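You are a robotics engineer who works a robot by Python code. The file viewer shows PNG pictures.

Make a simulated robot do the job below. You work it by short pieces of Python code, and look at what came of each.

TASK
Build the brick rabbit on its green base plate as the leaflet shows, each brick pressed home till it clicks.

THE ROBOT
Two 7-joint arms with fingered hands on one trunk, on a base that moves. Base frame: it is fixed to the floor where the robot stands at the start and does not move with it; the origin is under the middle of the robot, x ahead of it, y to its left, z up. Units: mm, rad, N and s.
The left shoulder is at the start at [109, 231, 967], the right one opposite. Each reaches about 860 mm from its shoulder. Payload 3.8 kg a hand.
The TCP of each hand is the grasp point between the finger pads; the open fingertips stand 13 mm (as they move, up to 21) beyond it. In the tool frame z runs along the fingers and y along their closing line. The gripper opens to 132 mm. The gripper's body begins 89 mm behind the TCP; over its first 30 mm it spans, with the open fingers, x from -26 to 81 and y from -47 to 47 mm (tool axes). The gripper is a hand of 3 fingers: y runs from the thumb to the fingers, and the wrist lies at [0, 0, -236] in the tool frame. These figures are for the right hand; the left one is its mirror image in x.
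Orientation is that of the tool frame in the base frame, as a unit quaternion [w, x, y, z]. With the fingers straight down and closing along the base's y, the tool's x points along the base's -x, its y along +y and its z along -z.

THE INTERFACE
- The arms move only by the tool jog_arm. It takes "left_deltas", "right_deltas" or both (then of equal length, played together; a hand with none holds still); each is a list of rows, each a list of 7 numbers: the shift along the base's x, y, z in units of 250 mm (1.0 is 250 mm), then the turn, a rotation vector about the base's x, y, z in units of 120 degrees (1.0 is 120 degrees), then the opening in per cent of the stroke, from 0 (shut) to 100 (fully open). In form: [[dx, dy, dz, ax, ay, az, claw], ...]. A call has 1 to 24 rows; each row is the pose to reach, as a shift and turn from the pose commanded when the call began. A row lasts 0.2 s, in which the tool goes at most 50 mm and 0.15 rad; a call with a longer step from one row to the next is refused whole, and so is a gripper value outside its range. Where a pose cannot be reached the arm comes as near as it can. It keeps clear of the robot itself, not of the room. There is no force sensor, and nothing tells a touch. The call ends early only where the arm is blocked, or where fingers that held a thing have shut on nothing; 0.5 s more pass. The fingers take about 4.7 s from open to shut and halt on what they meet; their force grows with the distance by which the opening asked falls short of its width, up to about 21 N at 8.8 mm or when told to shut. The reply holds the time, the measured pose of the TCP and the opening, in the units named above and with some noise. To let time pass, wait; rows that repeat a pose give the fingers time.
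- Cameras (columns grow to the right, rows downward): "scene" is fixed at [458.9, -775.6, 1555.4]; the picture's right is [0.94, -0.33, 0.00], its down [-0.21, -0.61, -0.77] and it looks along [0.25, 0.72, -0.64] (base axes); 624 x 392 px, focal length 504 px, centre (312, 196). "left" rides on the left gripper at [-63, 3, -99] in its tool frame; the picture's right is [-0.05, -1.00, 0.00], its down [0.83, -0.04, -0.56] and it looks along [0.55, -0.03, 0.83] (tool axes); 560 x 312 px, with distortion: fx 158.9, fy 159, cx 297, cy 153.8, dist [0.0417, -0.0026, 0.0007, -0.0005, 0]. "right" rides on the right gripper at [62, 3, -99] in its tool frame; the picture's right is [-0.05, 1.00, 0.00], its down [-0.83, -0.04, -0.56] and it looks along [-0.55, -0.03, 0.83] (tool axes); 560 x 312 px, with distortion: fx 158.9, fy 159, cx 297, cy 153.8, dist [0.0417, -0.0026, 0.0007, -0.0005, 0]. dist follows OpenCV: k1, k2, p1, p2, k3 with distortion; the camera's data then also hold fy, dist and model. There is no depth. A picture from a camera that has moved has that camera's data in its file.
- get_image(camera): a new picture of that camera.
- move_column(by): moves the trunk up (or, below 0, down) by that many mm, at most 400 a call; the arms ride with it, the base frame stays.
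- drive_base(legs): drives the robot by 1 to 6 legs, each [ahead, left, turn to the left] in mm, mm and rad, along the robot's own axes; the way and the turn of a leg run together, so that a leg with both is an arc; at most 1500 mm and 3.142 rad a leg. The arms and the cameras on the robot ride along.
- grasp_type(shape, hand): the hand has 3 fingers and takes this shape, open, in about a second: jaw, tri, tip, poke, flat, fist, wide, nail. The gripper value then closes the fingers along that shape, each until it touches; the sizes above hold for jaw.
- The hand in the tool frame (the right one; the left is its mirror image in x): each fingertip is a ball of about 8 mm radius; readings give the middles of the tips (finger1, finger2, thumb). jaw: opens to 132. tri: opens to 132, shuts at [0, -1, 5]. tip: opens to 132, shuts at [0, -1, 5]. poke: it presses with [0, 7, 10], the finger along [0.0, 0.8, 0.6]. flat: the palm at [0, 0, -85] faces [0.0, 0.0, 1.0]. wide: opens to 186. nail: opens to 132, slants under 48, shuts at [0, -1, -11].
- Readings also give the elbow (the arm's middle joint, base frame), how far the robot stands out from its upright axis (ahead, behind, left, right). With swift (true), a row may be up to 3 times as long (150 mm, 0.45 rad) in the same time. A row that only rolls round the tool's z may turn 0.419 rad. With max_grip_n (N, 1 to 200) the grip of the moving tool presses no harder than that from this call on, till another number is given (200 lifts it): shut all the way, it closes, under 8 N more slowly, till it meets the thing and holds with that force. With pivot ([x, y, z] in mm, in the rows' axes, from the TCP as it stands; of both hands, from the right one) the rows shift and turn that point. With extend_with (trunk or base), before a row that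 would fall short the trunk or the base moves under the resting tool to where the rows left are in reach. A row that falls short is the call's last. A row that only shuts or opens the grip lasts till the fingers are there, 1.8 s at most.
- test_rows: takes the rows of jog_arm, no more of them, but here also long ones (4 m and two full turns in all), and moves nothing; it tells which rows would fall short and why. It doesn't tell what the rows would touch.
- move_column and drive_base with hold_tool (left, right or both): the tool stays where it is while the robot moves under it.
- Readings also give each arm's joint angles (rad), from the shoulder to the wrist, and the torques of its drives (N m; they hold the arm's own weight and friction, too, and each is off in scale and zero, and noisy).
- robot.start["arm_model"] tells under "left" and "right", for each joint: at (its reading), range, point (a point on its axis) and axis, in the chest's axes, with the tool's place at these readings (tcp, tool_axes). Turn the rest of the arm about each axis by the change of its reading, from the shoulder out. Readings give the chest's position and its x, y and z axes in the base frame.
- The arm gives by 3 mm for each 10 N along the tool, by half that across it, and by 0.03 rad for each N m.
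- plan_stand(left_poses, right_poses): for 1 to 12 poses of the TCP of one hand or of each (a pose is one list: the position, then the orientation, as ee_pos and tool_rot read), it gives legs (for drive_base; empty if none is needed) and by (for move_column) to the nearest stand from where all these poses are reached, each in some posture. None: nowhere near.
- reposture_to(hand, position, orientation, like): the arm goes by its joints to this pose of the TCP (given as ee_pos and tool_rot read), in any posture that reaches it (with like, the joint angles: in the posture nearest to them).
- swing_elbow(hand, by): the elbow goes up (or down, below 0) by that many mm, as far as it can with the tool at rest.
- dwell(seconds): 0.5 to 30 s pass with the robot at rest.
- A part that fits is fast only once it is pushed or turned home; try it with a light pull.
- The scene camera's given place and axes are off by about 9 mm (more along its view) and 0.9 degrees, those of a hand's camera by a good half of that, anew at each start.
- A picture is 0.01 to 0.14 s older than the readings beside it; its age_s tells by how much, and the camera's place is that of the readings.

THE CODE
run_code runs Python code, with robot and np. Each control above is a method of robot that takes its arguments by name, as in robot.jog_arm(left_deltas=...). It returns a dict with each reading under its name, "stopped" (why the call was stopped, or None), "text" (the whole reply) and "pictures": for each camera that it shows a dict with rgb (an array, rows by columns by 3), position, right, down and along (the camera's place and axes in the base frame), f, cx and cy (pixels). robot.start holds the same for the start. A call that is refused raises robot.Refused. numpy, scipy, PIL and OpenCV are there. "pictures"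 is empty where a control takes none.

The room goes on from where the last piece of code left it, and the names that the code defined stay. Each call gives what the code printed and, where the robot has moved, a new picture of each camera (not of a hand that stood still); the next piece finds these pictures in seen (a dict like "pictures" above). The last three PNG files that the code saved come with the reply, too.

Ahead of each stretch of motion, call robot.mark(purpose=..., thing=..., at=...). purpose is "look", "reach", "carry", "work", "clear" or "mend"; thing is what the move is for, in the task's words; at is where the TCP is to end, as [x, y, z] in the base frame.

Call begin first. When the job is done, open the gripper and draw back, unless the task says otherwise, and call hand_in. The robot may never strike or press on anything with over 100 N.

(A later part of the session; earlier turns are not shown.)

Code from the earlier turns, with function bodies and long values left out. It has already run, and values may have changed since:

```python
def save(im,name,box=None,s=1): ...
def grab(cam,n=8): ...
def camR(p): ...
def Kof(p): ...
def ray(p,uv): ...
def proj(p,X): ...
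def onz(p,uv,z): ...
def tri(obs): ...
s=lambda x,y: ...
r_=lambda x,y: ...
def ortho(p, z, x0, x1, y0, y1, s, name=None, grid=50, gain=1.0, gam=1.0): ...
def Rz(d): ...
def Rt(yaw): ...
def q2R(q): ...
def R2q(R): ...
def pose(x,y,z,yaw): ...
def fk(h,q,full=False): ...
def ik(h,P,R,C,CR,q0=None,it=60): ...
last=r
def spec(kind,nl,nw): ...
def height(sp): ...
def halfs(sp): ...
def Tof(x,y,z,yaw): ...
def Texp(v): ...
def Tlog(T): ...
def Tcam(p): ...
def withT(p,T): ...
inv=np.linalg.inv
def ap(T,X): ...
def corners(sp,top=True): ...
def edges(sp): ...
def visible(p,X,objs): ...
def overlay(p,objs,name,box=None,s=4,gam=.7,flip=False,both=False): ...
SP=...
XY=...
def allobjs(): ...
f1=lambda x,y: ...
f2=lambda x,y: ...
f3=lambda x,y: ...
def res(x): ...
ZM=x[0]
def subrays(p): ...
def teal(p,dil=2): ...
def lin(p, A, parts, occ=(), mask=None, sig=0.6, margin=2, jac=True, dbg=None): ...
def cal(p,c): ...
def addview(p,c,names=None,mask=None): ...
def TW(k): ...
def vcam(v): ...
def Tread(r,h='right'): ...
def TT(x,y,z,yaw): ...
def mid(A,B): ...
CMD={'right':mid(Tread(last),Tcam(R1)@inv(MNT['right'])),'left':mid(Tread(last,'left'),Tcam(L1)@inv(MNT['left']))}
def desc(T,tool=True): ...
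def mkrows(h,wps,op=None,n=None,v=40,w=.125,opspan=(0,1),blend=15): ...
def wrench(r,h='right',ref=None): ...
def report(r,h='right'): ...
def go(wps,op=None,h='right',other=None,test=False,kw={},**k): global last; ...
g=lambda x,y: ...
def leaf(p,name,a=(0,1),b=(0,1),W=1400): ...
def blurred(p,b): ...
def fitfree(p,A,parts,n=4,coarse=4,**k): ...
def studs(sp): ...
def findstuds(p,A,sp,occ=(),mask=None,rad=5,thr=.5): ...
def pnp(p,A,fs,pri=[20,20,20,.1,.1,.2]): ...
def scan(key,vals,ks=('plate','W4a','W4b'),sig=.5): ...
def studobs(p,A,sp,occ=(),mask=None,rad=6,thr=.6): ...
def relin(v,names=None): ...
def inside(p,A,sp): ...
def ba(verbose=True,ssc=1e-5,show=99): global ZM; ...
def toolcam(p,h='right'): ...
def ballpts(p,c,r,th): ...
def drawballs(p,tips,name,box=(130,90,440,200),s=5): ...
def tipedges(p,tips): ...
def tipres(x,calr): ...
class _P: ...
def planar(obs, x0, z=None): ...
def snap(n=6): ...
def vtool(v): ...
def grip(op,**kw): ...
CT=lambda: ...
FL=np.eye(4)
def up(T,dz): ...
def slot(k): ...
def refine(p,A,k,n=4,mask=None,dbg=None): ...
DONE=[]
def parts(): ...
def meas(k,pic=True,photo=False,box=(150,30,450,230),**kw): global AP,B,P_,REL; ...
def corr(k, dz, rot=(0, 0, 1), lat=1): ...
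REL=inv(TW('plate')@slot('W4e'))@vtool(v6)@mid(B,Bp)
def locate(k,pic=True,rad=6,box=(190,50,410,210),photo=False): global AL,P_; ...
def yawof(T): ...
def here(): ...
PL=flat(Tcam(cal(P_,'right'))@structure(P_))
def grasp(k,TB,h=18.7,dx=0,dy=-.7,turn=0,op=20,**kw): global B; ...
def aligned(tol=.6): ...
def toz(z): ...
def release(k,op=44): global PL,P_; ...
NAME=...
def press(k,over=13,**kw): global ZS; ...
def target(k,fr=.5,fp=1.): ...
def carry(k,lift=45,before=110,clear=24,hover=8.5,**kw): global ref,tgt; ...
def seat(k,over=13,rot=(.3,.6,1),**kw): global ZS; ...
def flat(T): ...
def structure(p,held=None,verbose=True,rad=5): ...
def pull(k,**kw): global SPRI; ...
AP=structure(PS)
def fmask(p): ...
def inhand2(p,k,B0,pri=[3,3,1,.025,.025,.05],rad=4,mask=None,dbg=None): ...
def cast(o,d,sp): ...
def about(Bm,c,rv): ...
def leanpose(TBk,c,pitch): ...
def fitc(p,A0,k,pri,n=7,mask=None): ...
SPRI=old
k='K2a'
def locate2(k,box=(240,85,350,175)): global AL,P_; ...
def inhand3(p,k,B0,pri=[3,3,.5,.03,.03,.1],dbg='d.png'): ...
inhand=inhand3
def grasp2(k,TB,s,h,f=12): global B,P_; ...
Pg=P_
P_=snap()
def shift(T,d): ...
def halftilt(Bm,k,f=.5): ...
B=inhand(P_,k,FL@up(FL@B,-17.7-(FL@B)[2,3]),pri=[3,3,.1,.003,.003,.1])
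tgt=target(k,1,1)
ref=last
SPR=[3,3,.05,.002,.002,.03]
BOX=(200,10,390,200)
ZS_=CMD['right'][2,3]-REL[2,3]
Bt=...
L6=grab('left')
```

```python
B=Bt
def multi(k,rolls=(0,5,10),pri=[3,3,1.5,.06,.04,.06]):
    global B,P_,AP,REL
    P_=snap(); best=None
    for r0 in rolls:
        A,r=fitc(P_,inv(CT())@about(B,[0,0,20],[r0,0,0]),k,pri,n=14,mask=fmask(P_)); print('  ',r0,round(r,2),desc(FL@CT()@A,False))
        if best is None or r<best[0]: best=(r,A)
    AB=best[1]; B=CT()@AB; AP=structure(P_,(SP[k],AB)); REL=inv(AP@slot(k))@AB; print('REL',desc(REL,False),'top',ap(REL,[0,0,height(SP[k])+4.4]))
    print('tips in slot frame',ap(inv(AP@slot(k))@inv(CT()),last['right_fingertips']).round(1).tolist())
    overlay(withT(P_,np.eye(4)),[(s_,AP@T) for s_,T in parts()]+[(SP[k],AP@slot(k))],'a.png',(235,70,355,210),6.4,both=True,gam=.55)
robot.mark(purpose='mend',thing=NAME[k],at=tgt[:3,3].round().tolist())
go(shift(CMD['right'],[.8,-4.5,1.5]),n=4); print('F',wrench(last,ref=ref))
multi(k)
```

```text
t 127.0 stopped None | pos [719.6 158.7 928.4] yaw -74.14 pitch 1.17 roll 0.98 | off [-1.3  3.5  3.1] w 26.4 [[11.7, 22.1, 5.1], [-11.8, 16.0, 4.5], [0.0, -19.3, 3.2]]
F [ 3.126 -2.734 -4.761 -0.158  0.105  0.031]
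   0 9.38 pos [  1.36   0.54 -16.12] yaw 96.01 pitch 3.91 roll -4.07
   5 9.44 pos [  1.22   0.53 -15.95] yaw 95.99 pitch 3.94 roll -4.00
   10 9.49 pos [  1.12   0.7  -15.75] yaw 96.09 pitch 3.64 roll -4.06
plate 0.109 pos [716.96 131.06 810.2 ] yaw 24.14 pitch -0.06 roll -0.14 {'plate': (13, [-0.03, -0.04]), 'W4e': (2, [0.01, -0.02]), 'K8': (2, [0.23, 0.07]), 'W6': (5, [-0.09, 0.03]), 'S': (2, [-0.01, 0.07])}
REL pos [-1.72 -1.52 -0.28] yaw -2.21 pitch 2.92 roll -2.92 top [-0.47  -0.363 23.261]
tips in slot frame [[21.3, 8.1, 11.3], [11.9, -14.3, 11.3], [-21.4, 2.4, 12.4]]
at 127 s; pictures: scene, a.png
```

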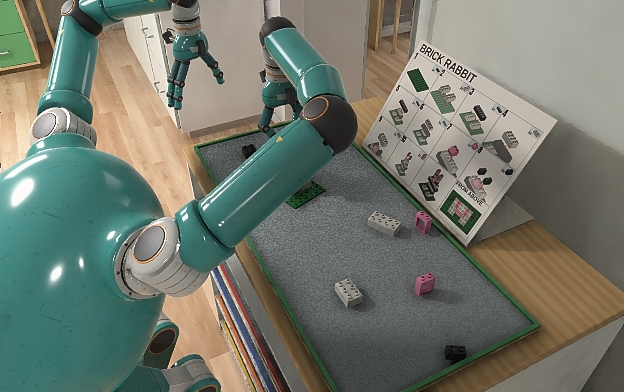

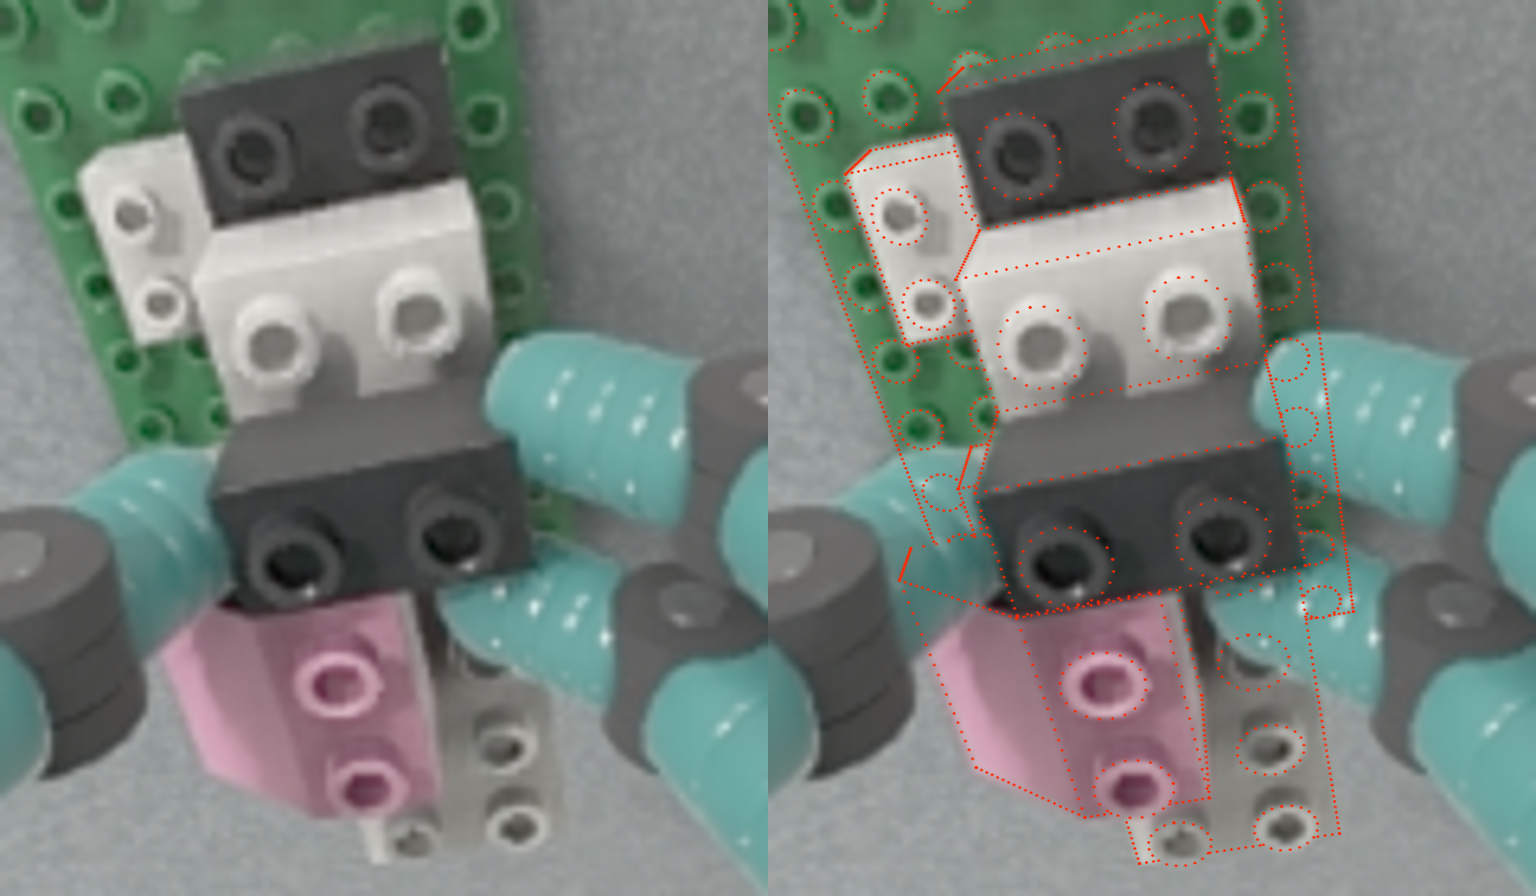

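```python
robot.mark(purpose='work',thing='press home the '+NAME[k],at=tgt[:3,3].round().tolist())
go(shift(CMD['right'],[0,0,-4]),n=2); print('F',wrench(last,ref=ref))
B=CT()@AP@slot(k); multi(k,rolls=(0,))
```

```text
t 127.4 stopped None | pos [719.7 158.8 928. ] yaw -74.14 pitch 1.24 roll 1.07 | off [-1.2  3.6  6.7] w 26.7 [[11.7, 22.5, 4.1], [-11.8, 16.0, 4.5], [0.1, -21.5, 2.7]]
F [ 1.119 -1.947 -9.987 -0.032 -0.13  -0.088]
   0 8.97 pos [  1.06   1.2  -15.75] yaw 97.28 pitch 2.33 roll -3.88
plate 0.066 pos [716.98 131.1  810.05] yaw 24.20 pitch -0.09 roll -0.12 {'plate': (13, [-0.01, 0.03]), 'W4e': (2, [-0.01, -0.05]), 'K8': (2, [0.06, 0.01]), 'W6': (5, [-0.04, 0.04]), 'S': (2, [0.02, -0.01])}
REL pos [-0.87 -1.33 -0.2 ] yaw -1.03 pitch 1.21 roll -2.72 top [-0.351 -0.216 23.371]
tips in slot frame [[21.8, 8.0, 12.1], [12.0, -14.3, 11.1], [-23.4, 2.9, 12.5]]
at 127 s; pictures: scene, a.png
```

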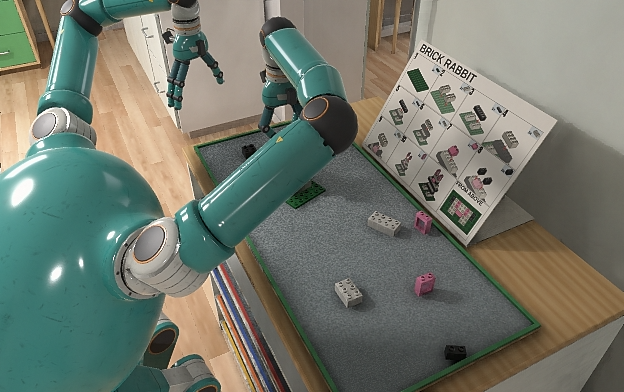

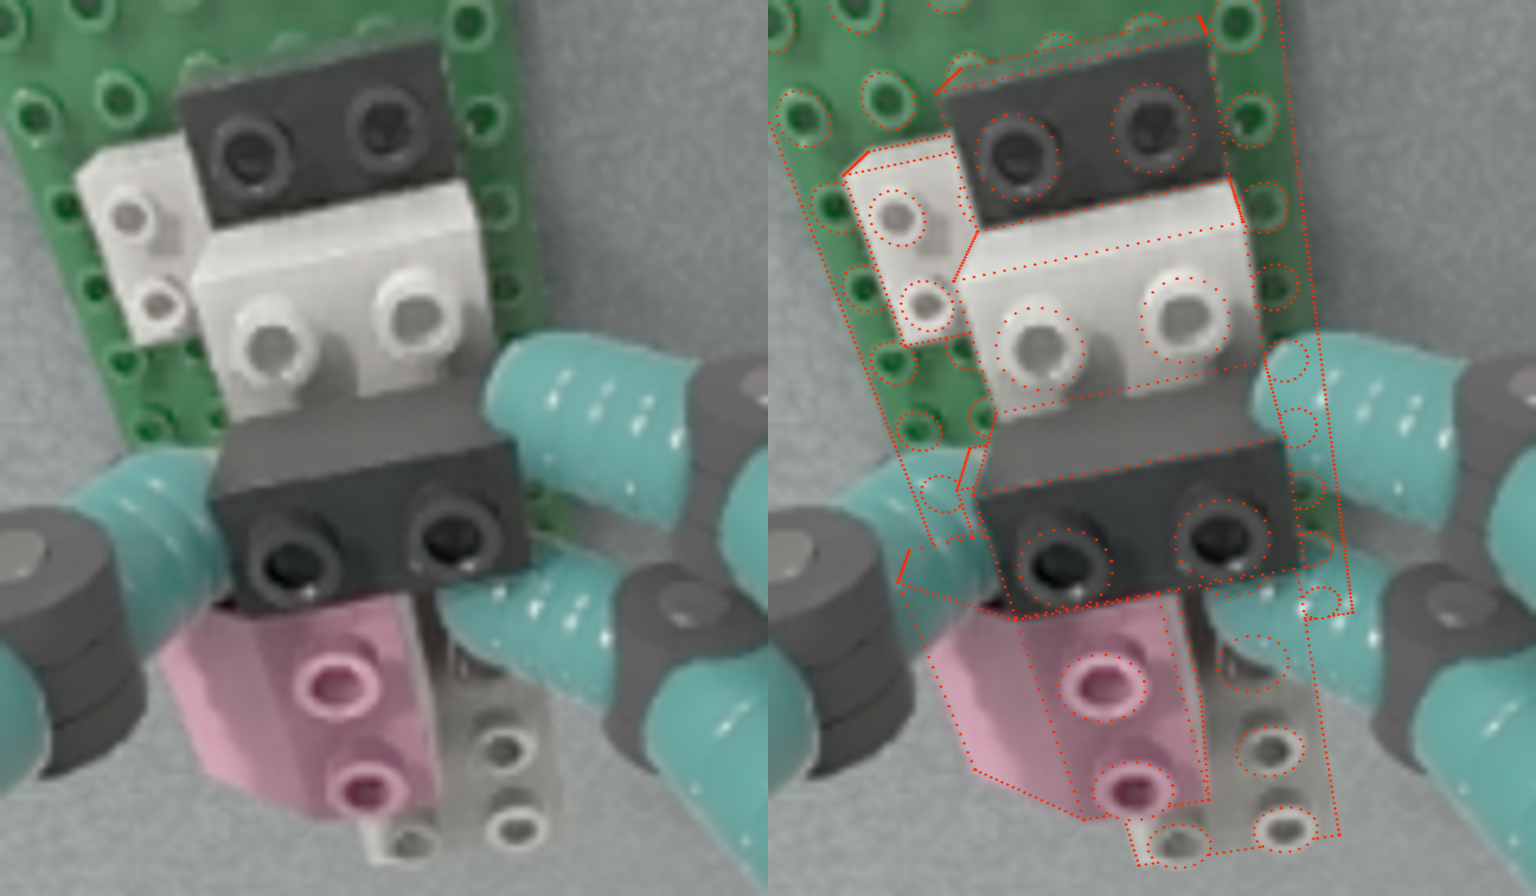

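```python
def check(k,box=(235,70,355,210)):
    global SPRI,P_,AP
    P_=snap(); old=SPRI; SPRI=[5,5,3,.03,.03,.05]; DONE.append(k)
    try:
        AP=structure(P_); overlay(withT(P_,np.eye(4)),[(s_,AP@T) for s_,T in parts()],'a.png',box,6.4,both=True,gam=.55)
    finally: SPRI=old; DONE.pop()
    rise=(Tcam(cal(P_,'right'))@AP@slot(k))[2,3]-(PL@slot(k))[2,3]; print('structure rose',round(rise,2)); return rise
robot.mark(purpose='work',thing='light pull on the '+NAME[k],at=tgt[:3,3].round().tolist())
PL=flat(Tcam(cal(P_,'right'))@AP)
go(shift(toz(932),[0,2.7,0]),n=3); check(k)
```

```text
t 128.4 stopped None | pos [720.  157.7 932.6] yaw -74.31 pitch 0.85 roll 0.94 | off [ 0.2 -0.   0.6] w 25.8 [[11.6, 21.9, 4.6], [-11.8, 16.0, 4.5], [0.1, -21.5, 2.7]]
plate 0.071 pos [717.43 132.99 813.56] yaw 24.55 pitch -0.40 roll 1.61 {'plate': (14, [0.02, 0.01]), 'W4e': (2, [-0.05, -0.09]), 'K8': (2, [0.13, 0.07]), 'W6': (5, [0.07, -0.0]), 'S': (2, [0.1, 0.11]), 'K2a': (1, [-0.97, -1.03])}
structure rose 4.55
at 128 s; pictures: scene, right, a.png
```

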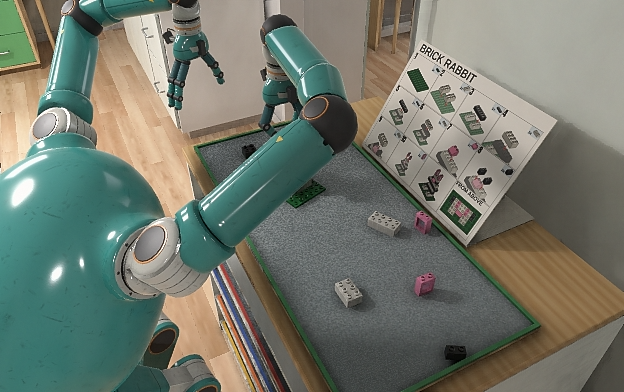

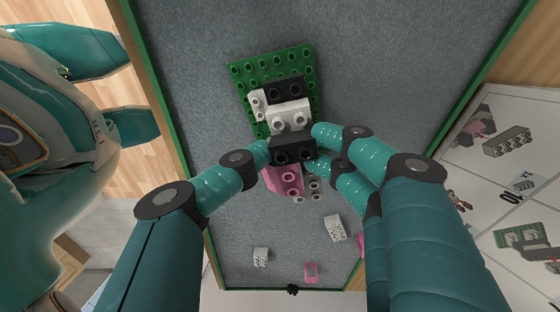

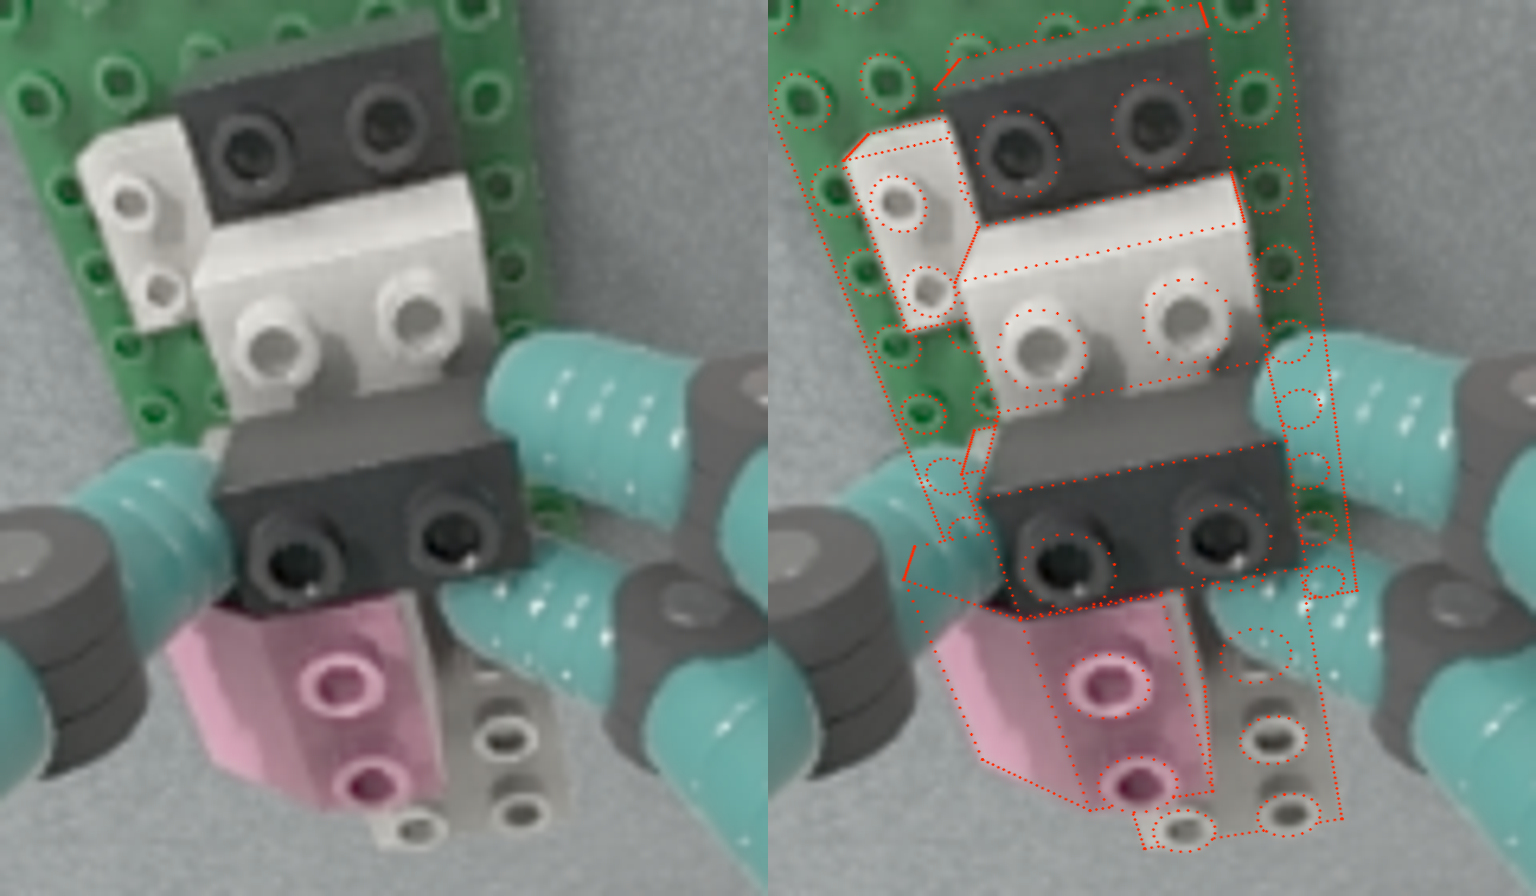

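```python
robot.mark(purpose='clear',thing=NAME[k],at=up(CMD['right'],35)[:3,3].round().tolist())
go(shift(toz(927.5),[0,1.3,0]),n=2); grip(43)
check(k); DONE.append(k); PL=flat(Tcam(cal(P_,'right'))@structure(P_))
import shutil; shutil.copy('a.png','eye1.png')
k='K2b'; x,y,_=ap(TW(k),[-1.7,-6,0]); a=XY[k][2]-102.5
C=CMD['right']
wp=[up(C,36),TT(755,20,962,-85),TT(x-6,y+40,900,a),TT(x,y,ZM+43,a)]
rows,_=mkrows('right',wp,44,blend=10); t=robot.test_rows(right_deltas=rows)['text']; print(len(rows),t); assert 'every row' in t
robot.mark(purpose='reach',thing=NAME[k],at=[round(x),round(y),829])
go(wp,44,blend=10)
TB=locate2(k)
```

```text
t 129.0 stopped None | pos [719.1 160.8 929.6] yaw -74.31 pitch 0.85 roll 0.94 | off [-0.1  1.9  2.1] w 25.7 [[11.6, 21.9, 4.6], [-11.8, 16.0, 4.5], [-0.4, -20.6, 3.1]]
t 130.1 stopped None | pos [719.1 160.5 929.8] yaw -74.31 pitch 0.85 roll 0.94 | off [-0.1  1.6  2.3] w 43.1 [[11.8, 28.3, 5.2], [-12.0, 29.4, 4.8], [0.5, -30.0, 4.5]]
plate 0.108 pos [717.1  131.68 811.1 ] yaw 24.39 pitch -0.22 roll -0.21 {'plate': (15, [-0.04, -0.06]), 'W4e': (2, [-0.11, 0.08]), 'K8': (2, [0.39, 0.12]), 'W6': (6, [0.09, 0.12]), 'S': (2, [0.02, 0.2]), 'K2a': (2, [-0.92, -1.13])}
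structure rose 1.33
plate 0.118 pos [717.07 131.67 811.  ] yaw 24.38 pitch -0.20 roll -0.16 {'plate': (15, [-0.02, -0.05]), 'W4e': (2, [-0.1, 0.09]), 'K8': (2, [0.35, 0.07]), 'W6': (6, [0.07, 0.12]), 'S': (2, [-0.03, 0.23]), 'K2a': (2, [-0.97, -1.16])}
20 every row is in reach
right fingertips at the last pose, as now bent (base frame): [[867.0, -414.0, 849.0], [853.0, -434.0, 849.0], [812.0, -390.0, 850.0]]
t 134.6 stopped None | pos [ 836.  -406.8  853.1] yaw -125.23 pitch 0.15 roll -0.05 | off [-0.2  1.  -0.4] w 43.1 [[11.8, 28.3, 5.2], [-12.0, 30.2, 4.5], [0.6, -30.6, 3.7]]
K2b 4.116476452300668 pos [ 840.3  -405.11  809.82] yaw -22.59 pitch -0.04 roll -0.06 map [ 840.05  -402.919  -22.749]
to tool pos [ -4.92   2.4  -43.95] yaw 102.59 pitch -0.04 roll -0.19
free fit vs flat 3.846652021668176 pos [-0.07 -0.38 -0.79] yaw -0.27 pitch -0.37 roll -0.39
at 135 s; pictures: scene, right, eye1.png, a.png
```

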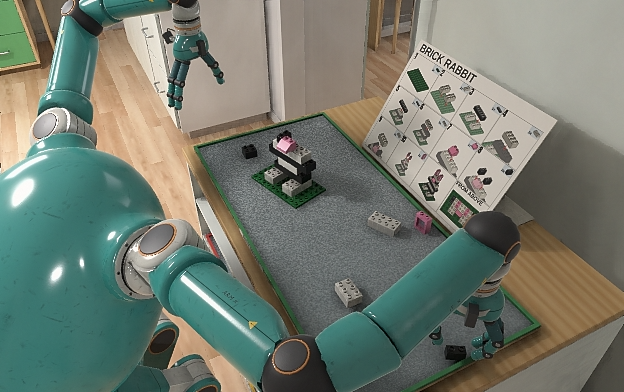

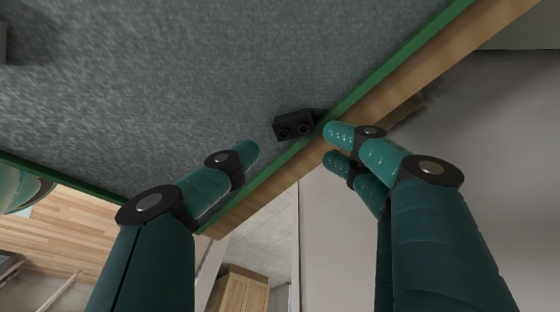

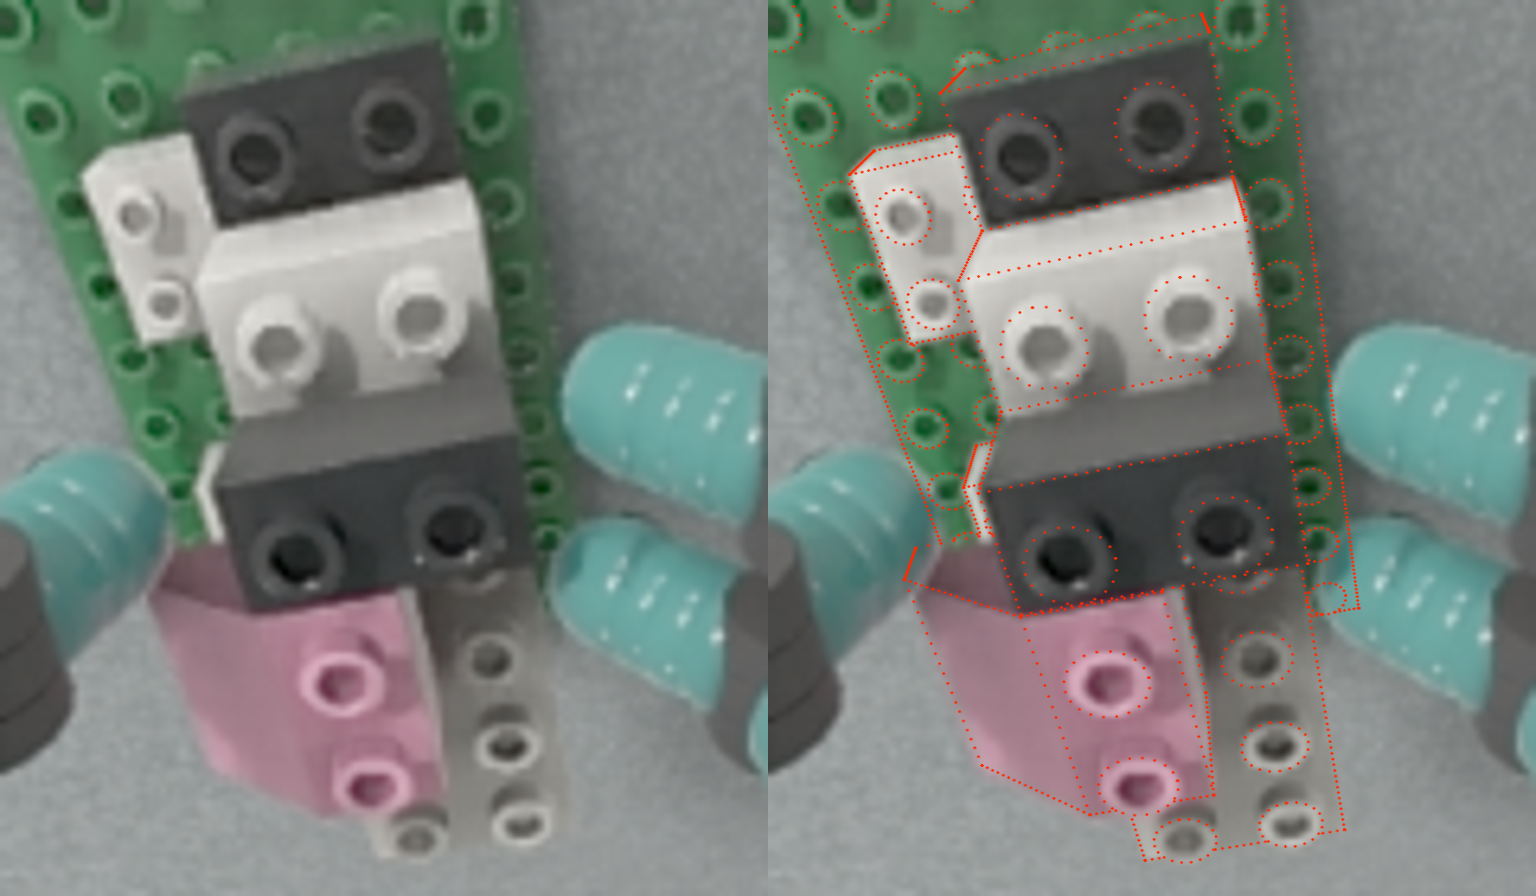

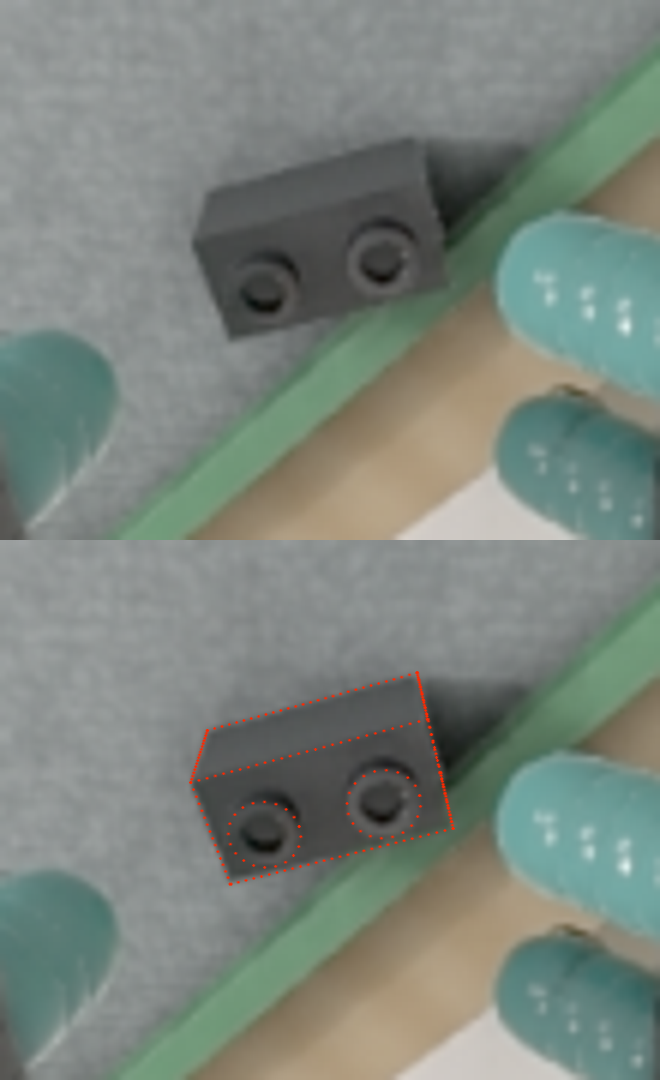

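```python
def grasp3(k,TB,off,turn,h,f=14,box=(235,90,355,185),**kw):
    global B,P_,Pg
    c=TB[:3,3]+Rz(yawof(TB))@[off[0],off[1],h]; T=TT(*c,yawof(TB)+turn)
    go(T,n=3); grip(16,max_grip_n=f)
    Pg=P_=snap(); B=inhand(P_,k,inv(T)@TB@Texp([1,0,0,0,0,0]),**kw); print('tips in brick frame',ap(inv(B),last['right_fingertips']).round(1).tolist())
    overlay(withT(P_,np.eye(4)),[(SP[k],inv(CT())@B)],'r.png',box,6.4,both=True,gam=.5)
grasp3(k,TB,(-1.7,-6),-102.5,19.3)
```

```text
t 135.6 stopped None | pos [ 837.1 -409.5  828.7] yaw -125.23 pitch 0.15 roll -0.05 | off [ 0.   0.5 -0.2] w 42.8 [[11.1, 30.4, 4.8], [-12.0, 30.2, 4.5], [0.6, -30.6, 3.7]]
t 136.7 stopped None | pos [ 836.5 -408.5  829. ] yaw -125.23 pitch 0.15 roll -0.05 | off [-0.6  1.5  0.1] w 23.8 [[12.5, 22.6, 6.4], [-12.2, 9.1, 2.1], [0.3, -18.4, 3.3]]
in hand 4.33 pos [ -6.68   1.76 -18.93] yaw 106.80 pitch 4.10 roll 1.58
tips in brick frame [[20.7, -0.1, 14.0], [0.4, -19.7, 17.4], [-22.2, 0.1, 14.1]]
at 137 s; pictures: scene, right, d.png, r.png
```

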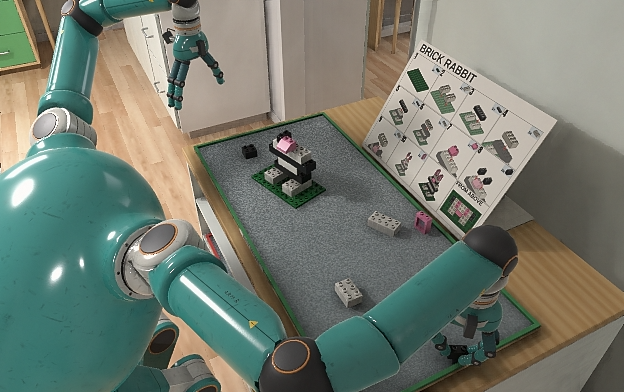

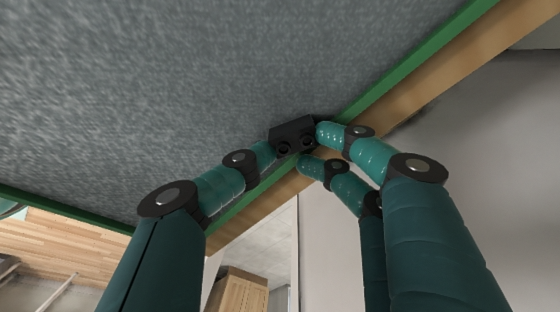

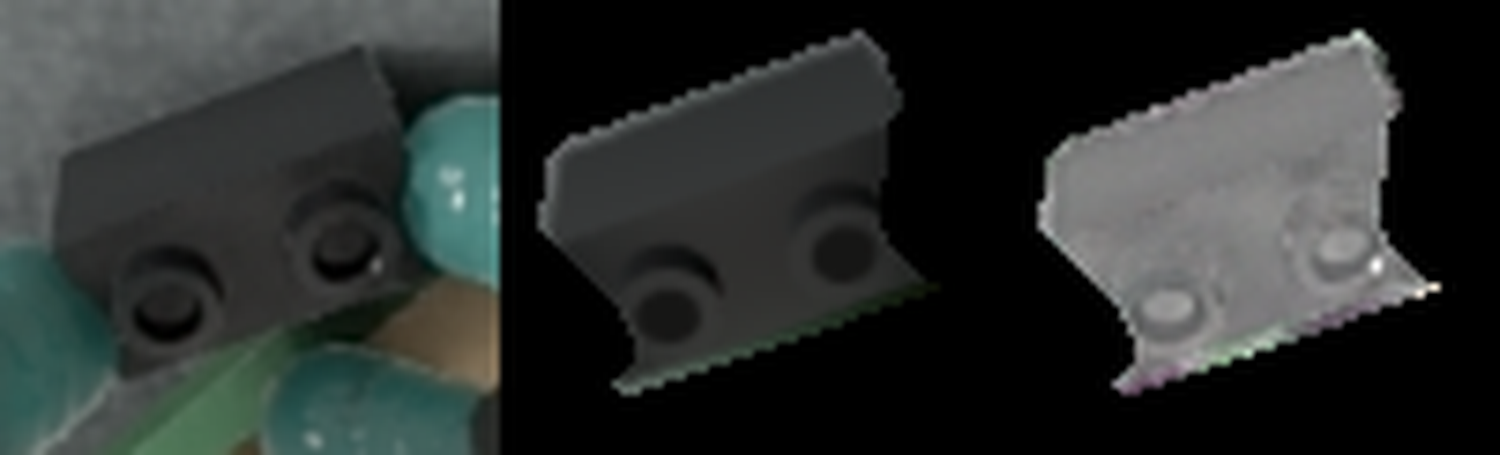

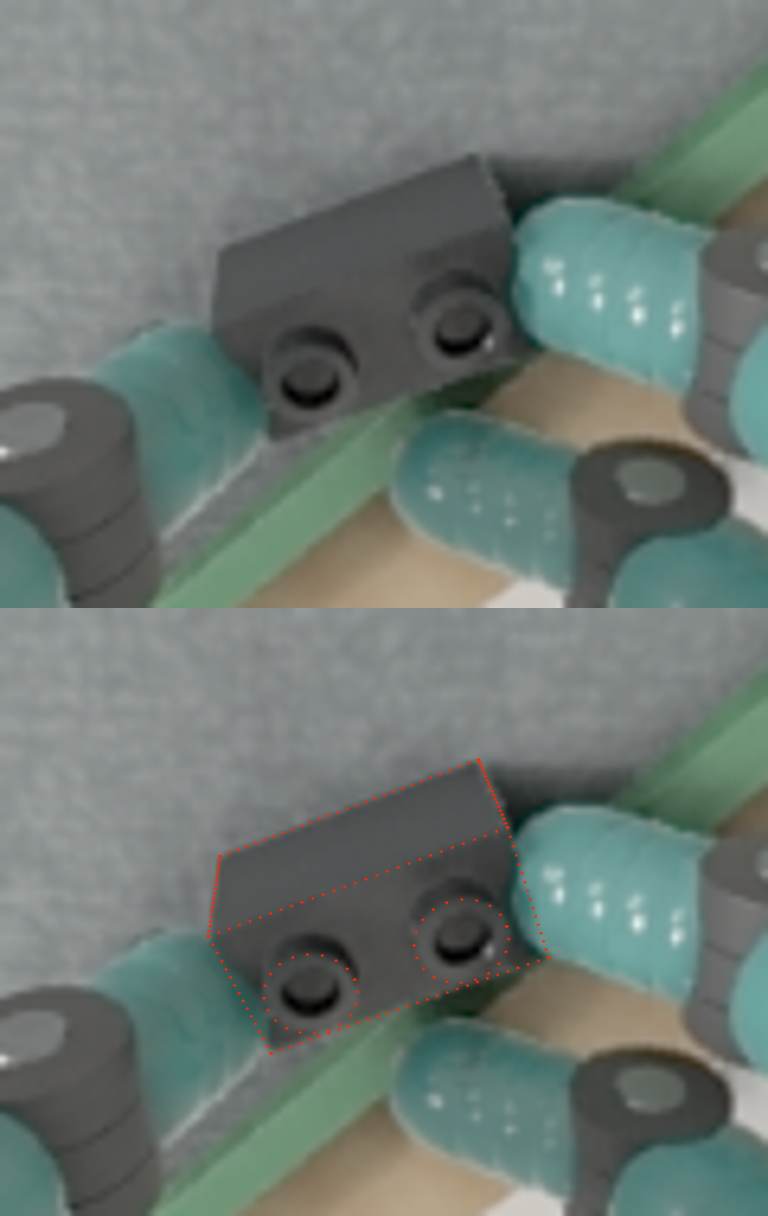

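```python
tgt=target(k,1,1)
robot.mark(purpose='carry',thing=NAME[k],at=tgt[:3,3].round().tolist())
C=CMD['right']; W=up(C,55); W[:3,3]+=[-18,55,0]
go([up(C,30),W],n=4,blend=8)
P_=snap(); B=inhand(P_,k,B,pri=[3,3,1.5,.08,.08,.1]); print('tips in brick frame',ap(inv(B),last['right_fingertips']))
a=Pg['rgb'][105:190,250:335]; b=P_['rgb'][105:190,250:335]; save(255*(np.concatenate([a,b],1)/200)**.6,'r.png',s=9)
```

```text
t 138.0 stopped None | pos [ 819.1 -354.5  884.5] yaw -125.23 pitch 0.10 roll 0.05 | off [0.  0.5 0.6] w 23.7 [[12.5, 22.6, 6.4], [-12.1, 9.0, 2.0], [0.3, -18.4, 3.3]]
in hand 3.71 pos [ -6.3    2.   -19.06] yaw 106.73 pitch 4.04 roll -0.17
tips in brick frame [[ 20.563  -0.032  14.149]
 [  0.197 -19.684  17.064]
 [-22.325   0.087  14.227]]
at 138 s; pictures: scene, right, d.png, r.png
```

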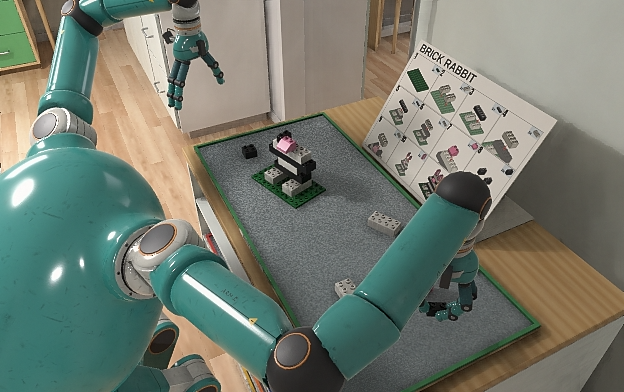

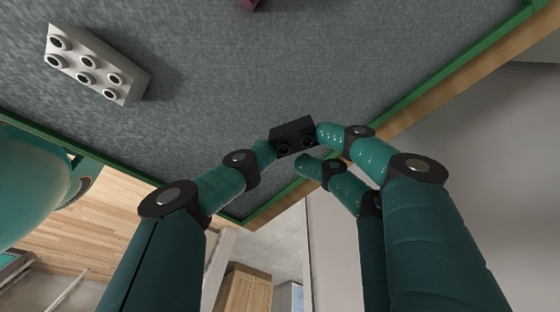

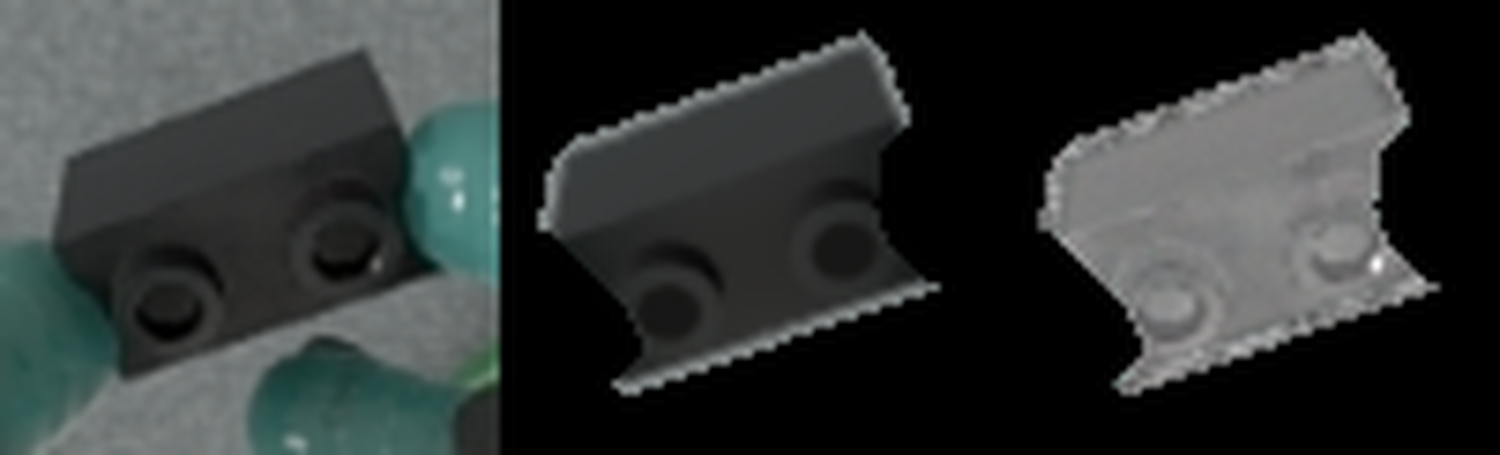

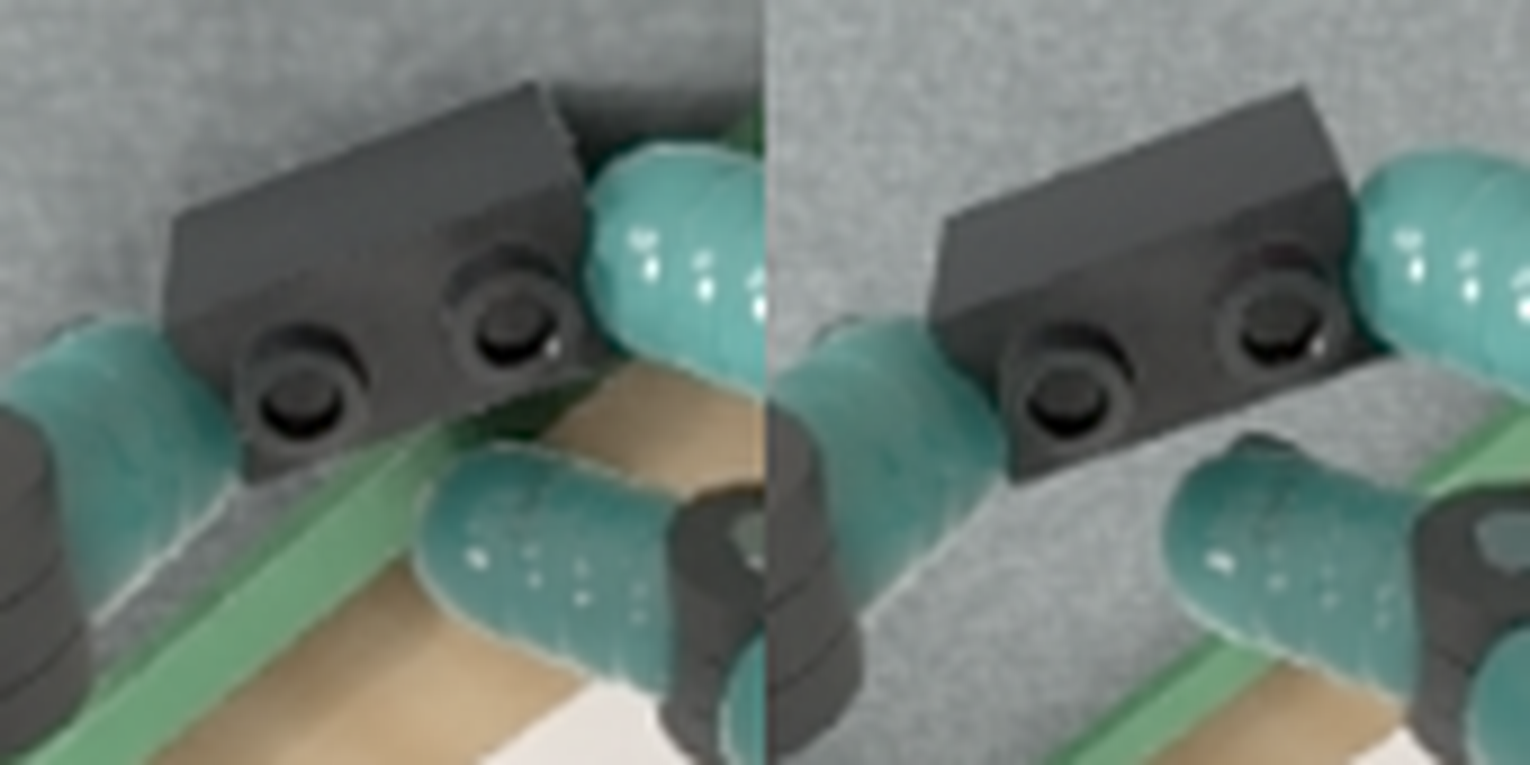

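```python
B=inhand(P_,k,FL@up(FL@B,.55),pri=[3,3,.05,.003,.003,.1]); B_ref=B
tgt=target(k,1,1); print(desc(tgt)); C=CMD['right']
wp=[shift(tgt,[-25,-110,32]),shift(tgt,[0,-4,28]),shift(tgt,[0,-2.5,9])]
wp[0][:3,:3]=Rz(-8)@wp[0][:3,:3]
rows,_=mkrows('right',wp,None,blend=8); t=robot.test_rows(right_deltas=rows)['text']; print(len(rows),t); assert 'every row' in t
go(wp,blend=8); ref=last
SPR=[3,3,.05,.002,.002,.005]; BOX=(200,0,390,200)
meas(k,box=BOX,pri=SPR); PE=P_; AE=AP
overlay(withT(P_,np.eye(4)),[(s_,AP@T) for s_,T in parts()]+[(SP[k],inv(CT())@B)],'a.png',(230,25,350,175),6.4,both=True,gam=.5)
```

```text
in hand 3.99 pos [ -6.51   2.06 -18.58] yaw 106.89 pitch 3.97 roll -0.13
pos [739.2  109.13 930.4 ] yaw -82.48 pitch 1.27 roll 3.76
15 every row is in reach
right fingertips at the last pose, as now bent (base frame): [[762.0, 123.0, 936.0], [751.0, 97.0, 938.0], [723.0, 105.0, 935.0]]
t 141.5 stopped None | pos [741.  108.2 940.2] yaw -82.42 pitch 1.31 roll 3.58 | off [0.8 1.3 0.8] w 22.3 [[12.5, 22.6, 6.4], [-11.2, 8.4, 1.9], [0.5, -19.6, 4.3]]
in hand 10.52 pos [ -6.11   2.01 -18.55] yaw 106.46 pitch 3.89 roll -0.20
plate 0.192 pos [717.55 131.96 809.47] yaw 24.46 pitch -0.01 roll -0.18 {'plate': (10, [-0.02, -0.01]), 'W6': (4, [0.21, 0.29]), 'S': (2, [-0.01, 0.14]), 'K2a': (2, [-1.97, -2.93])}
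REL pos [ 1.05 -2.83  9.82] yaw -0.46 pitch -0.01 roll 0.29
at 141 s; pictures: scene, right, d.png, r.png, a.png
```

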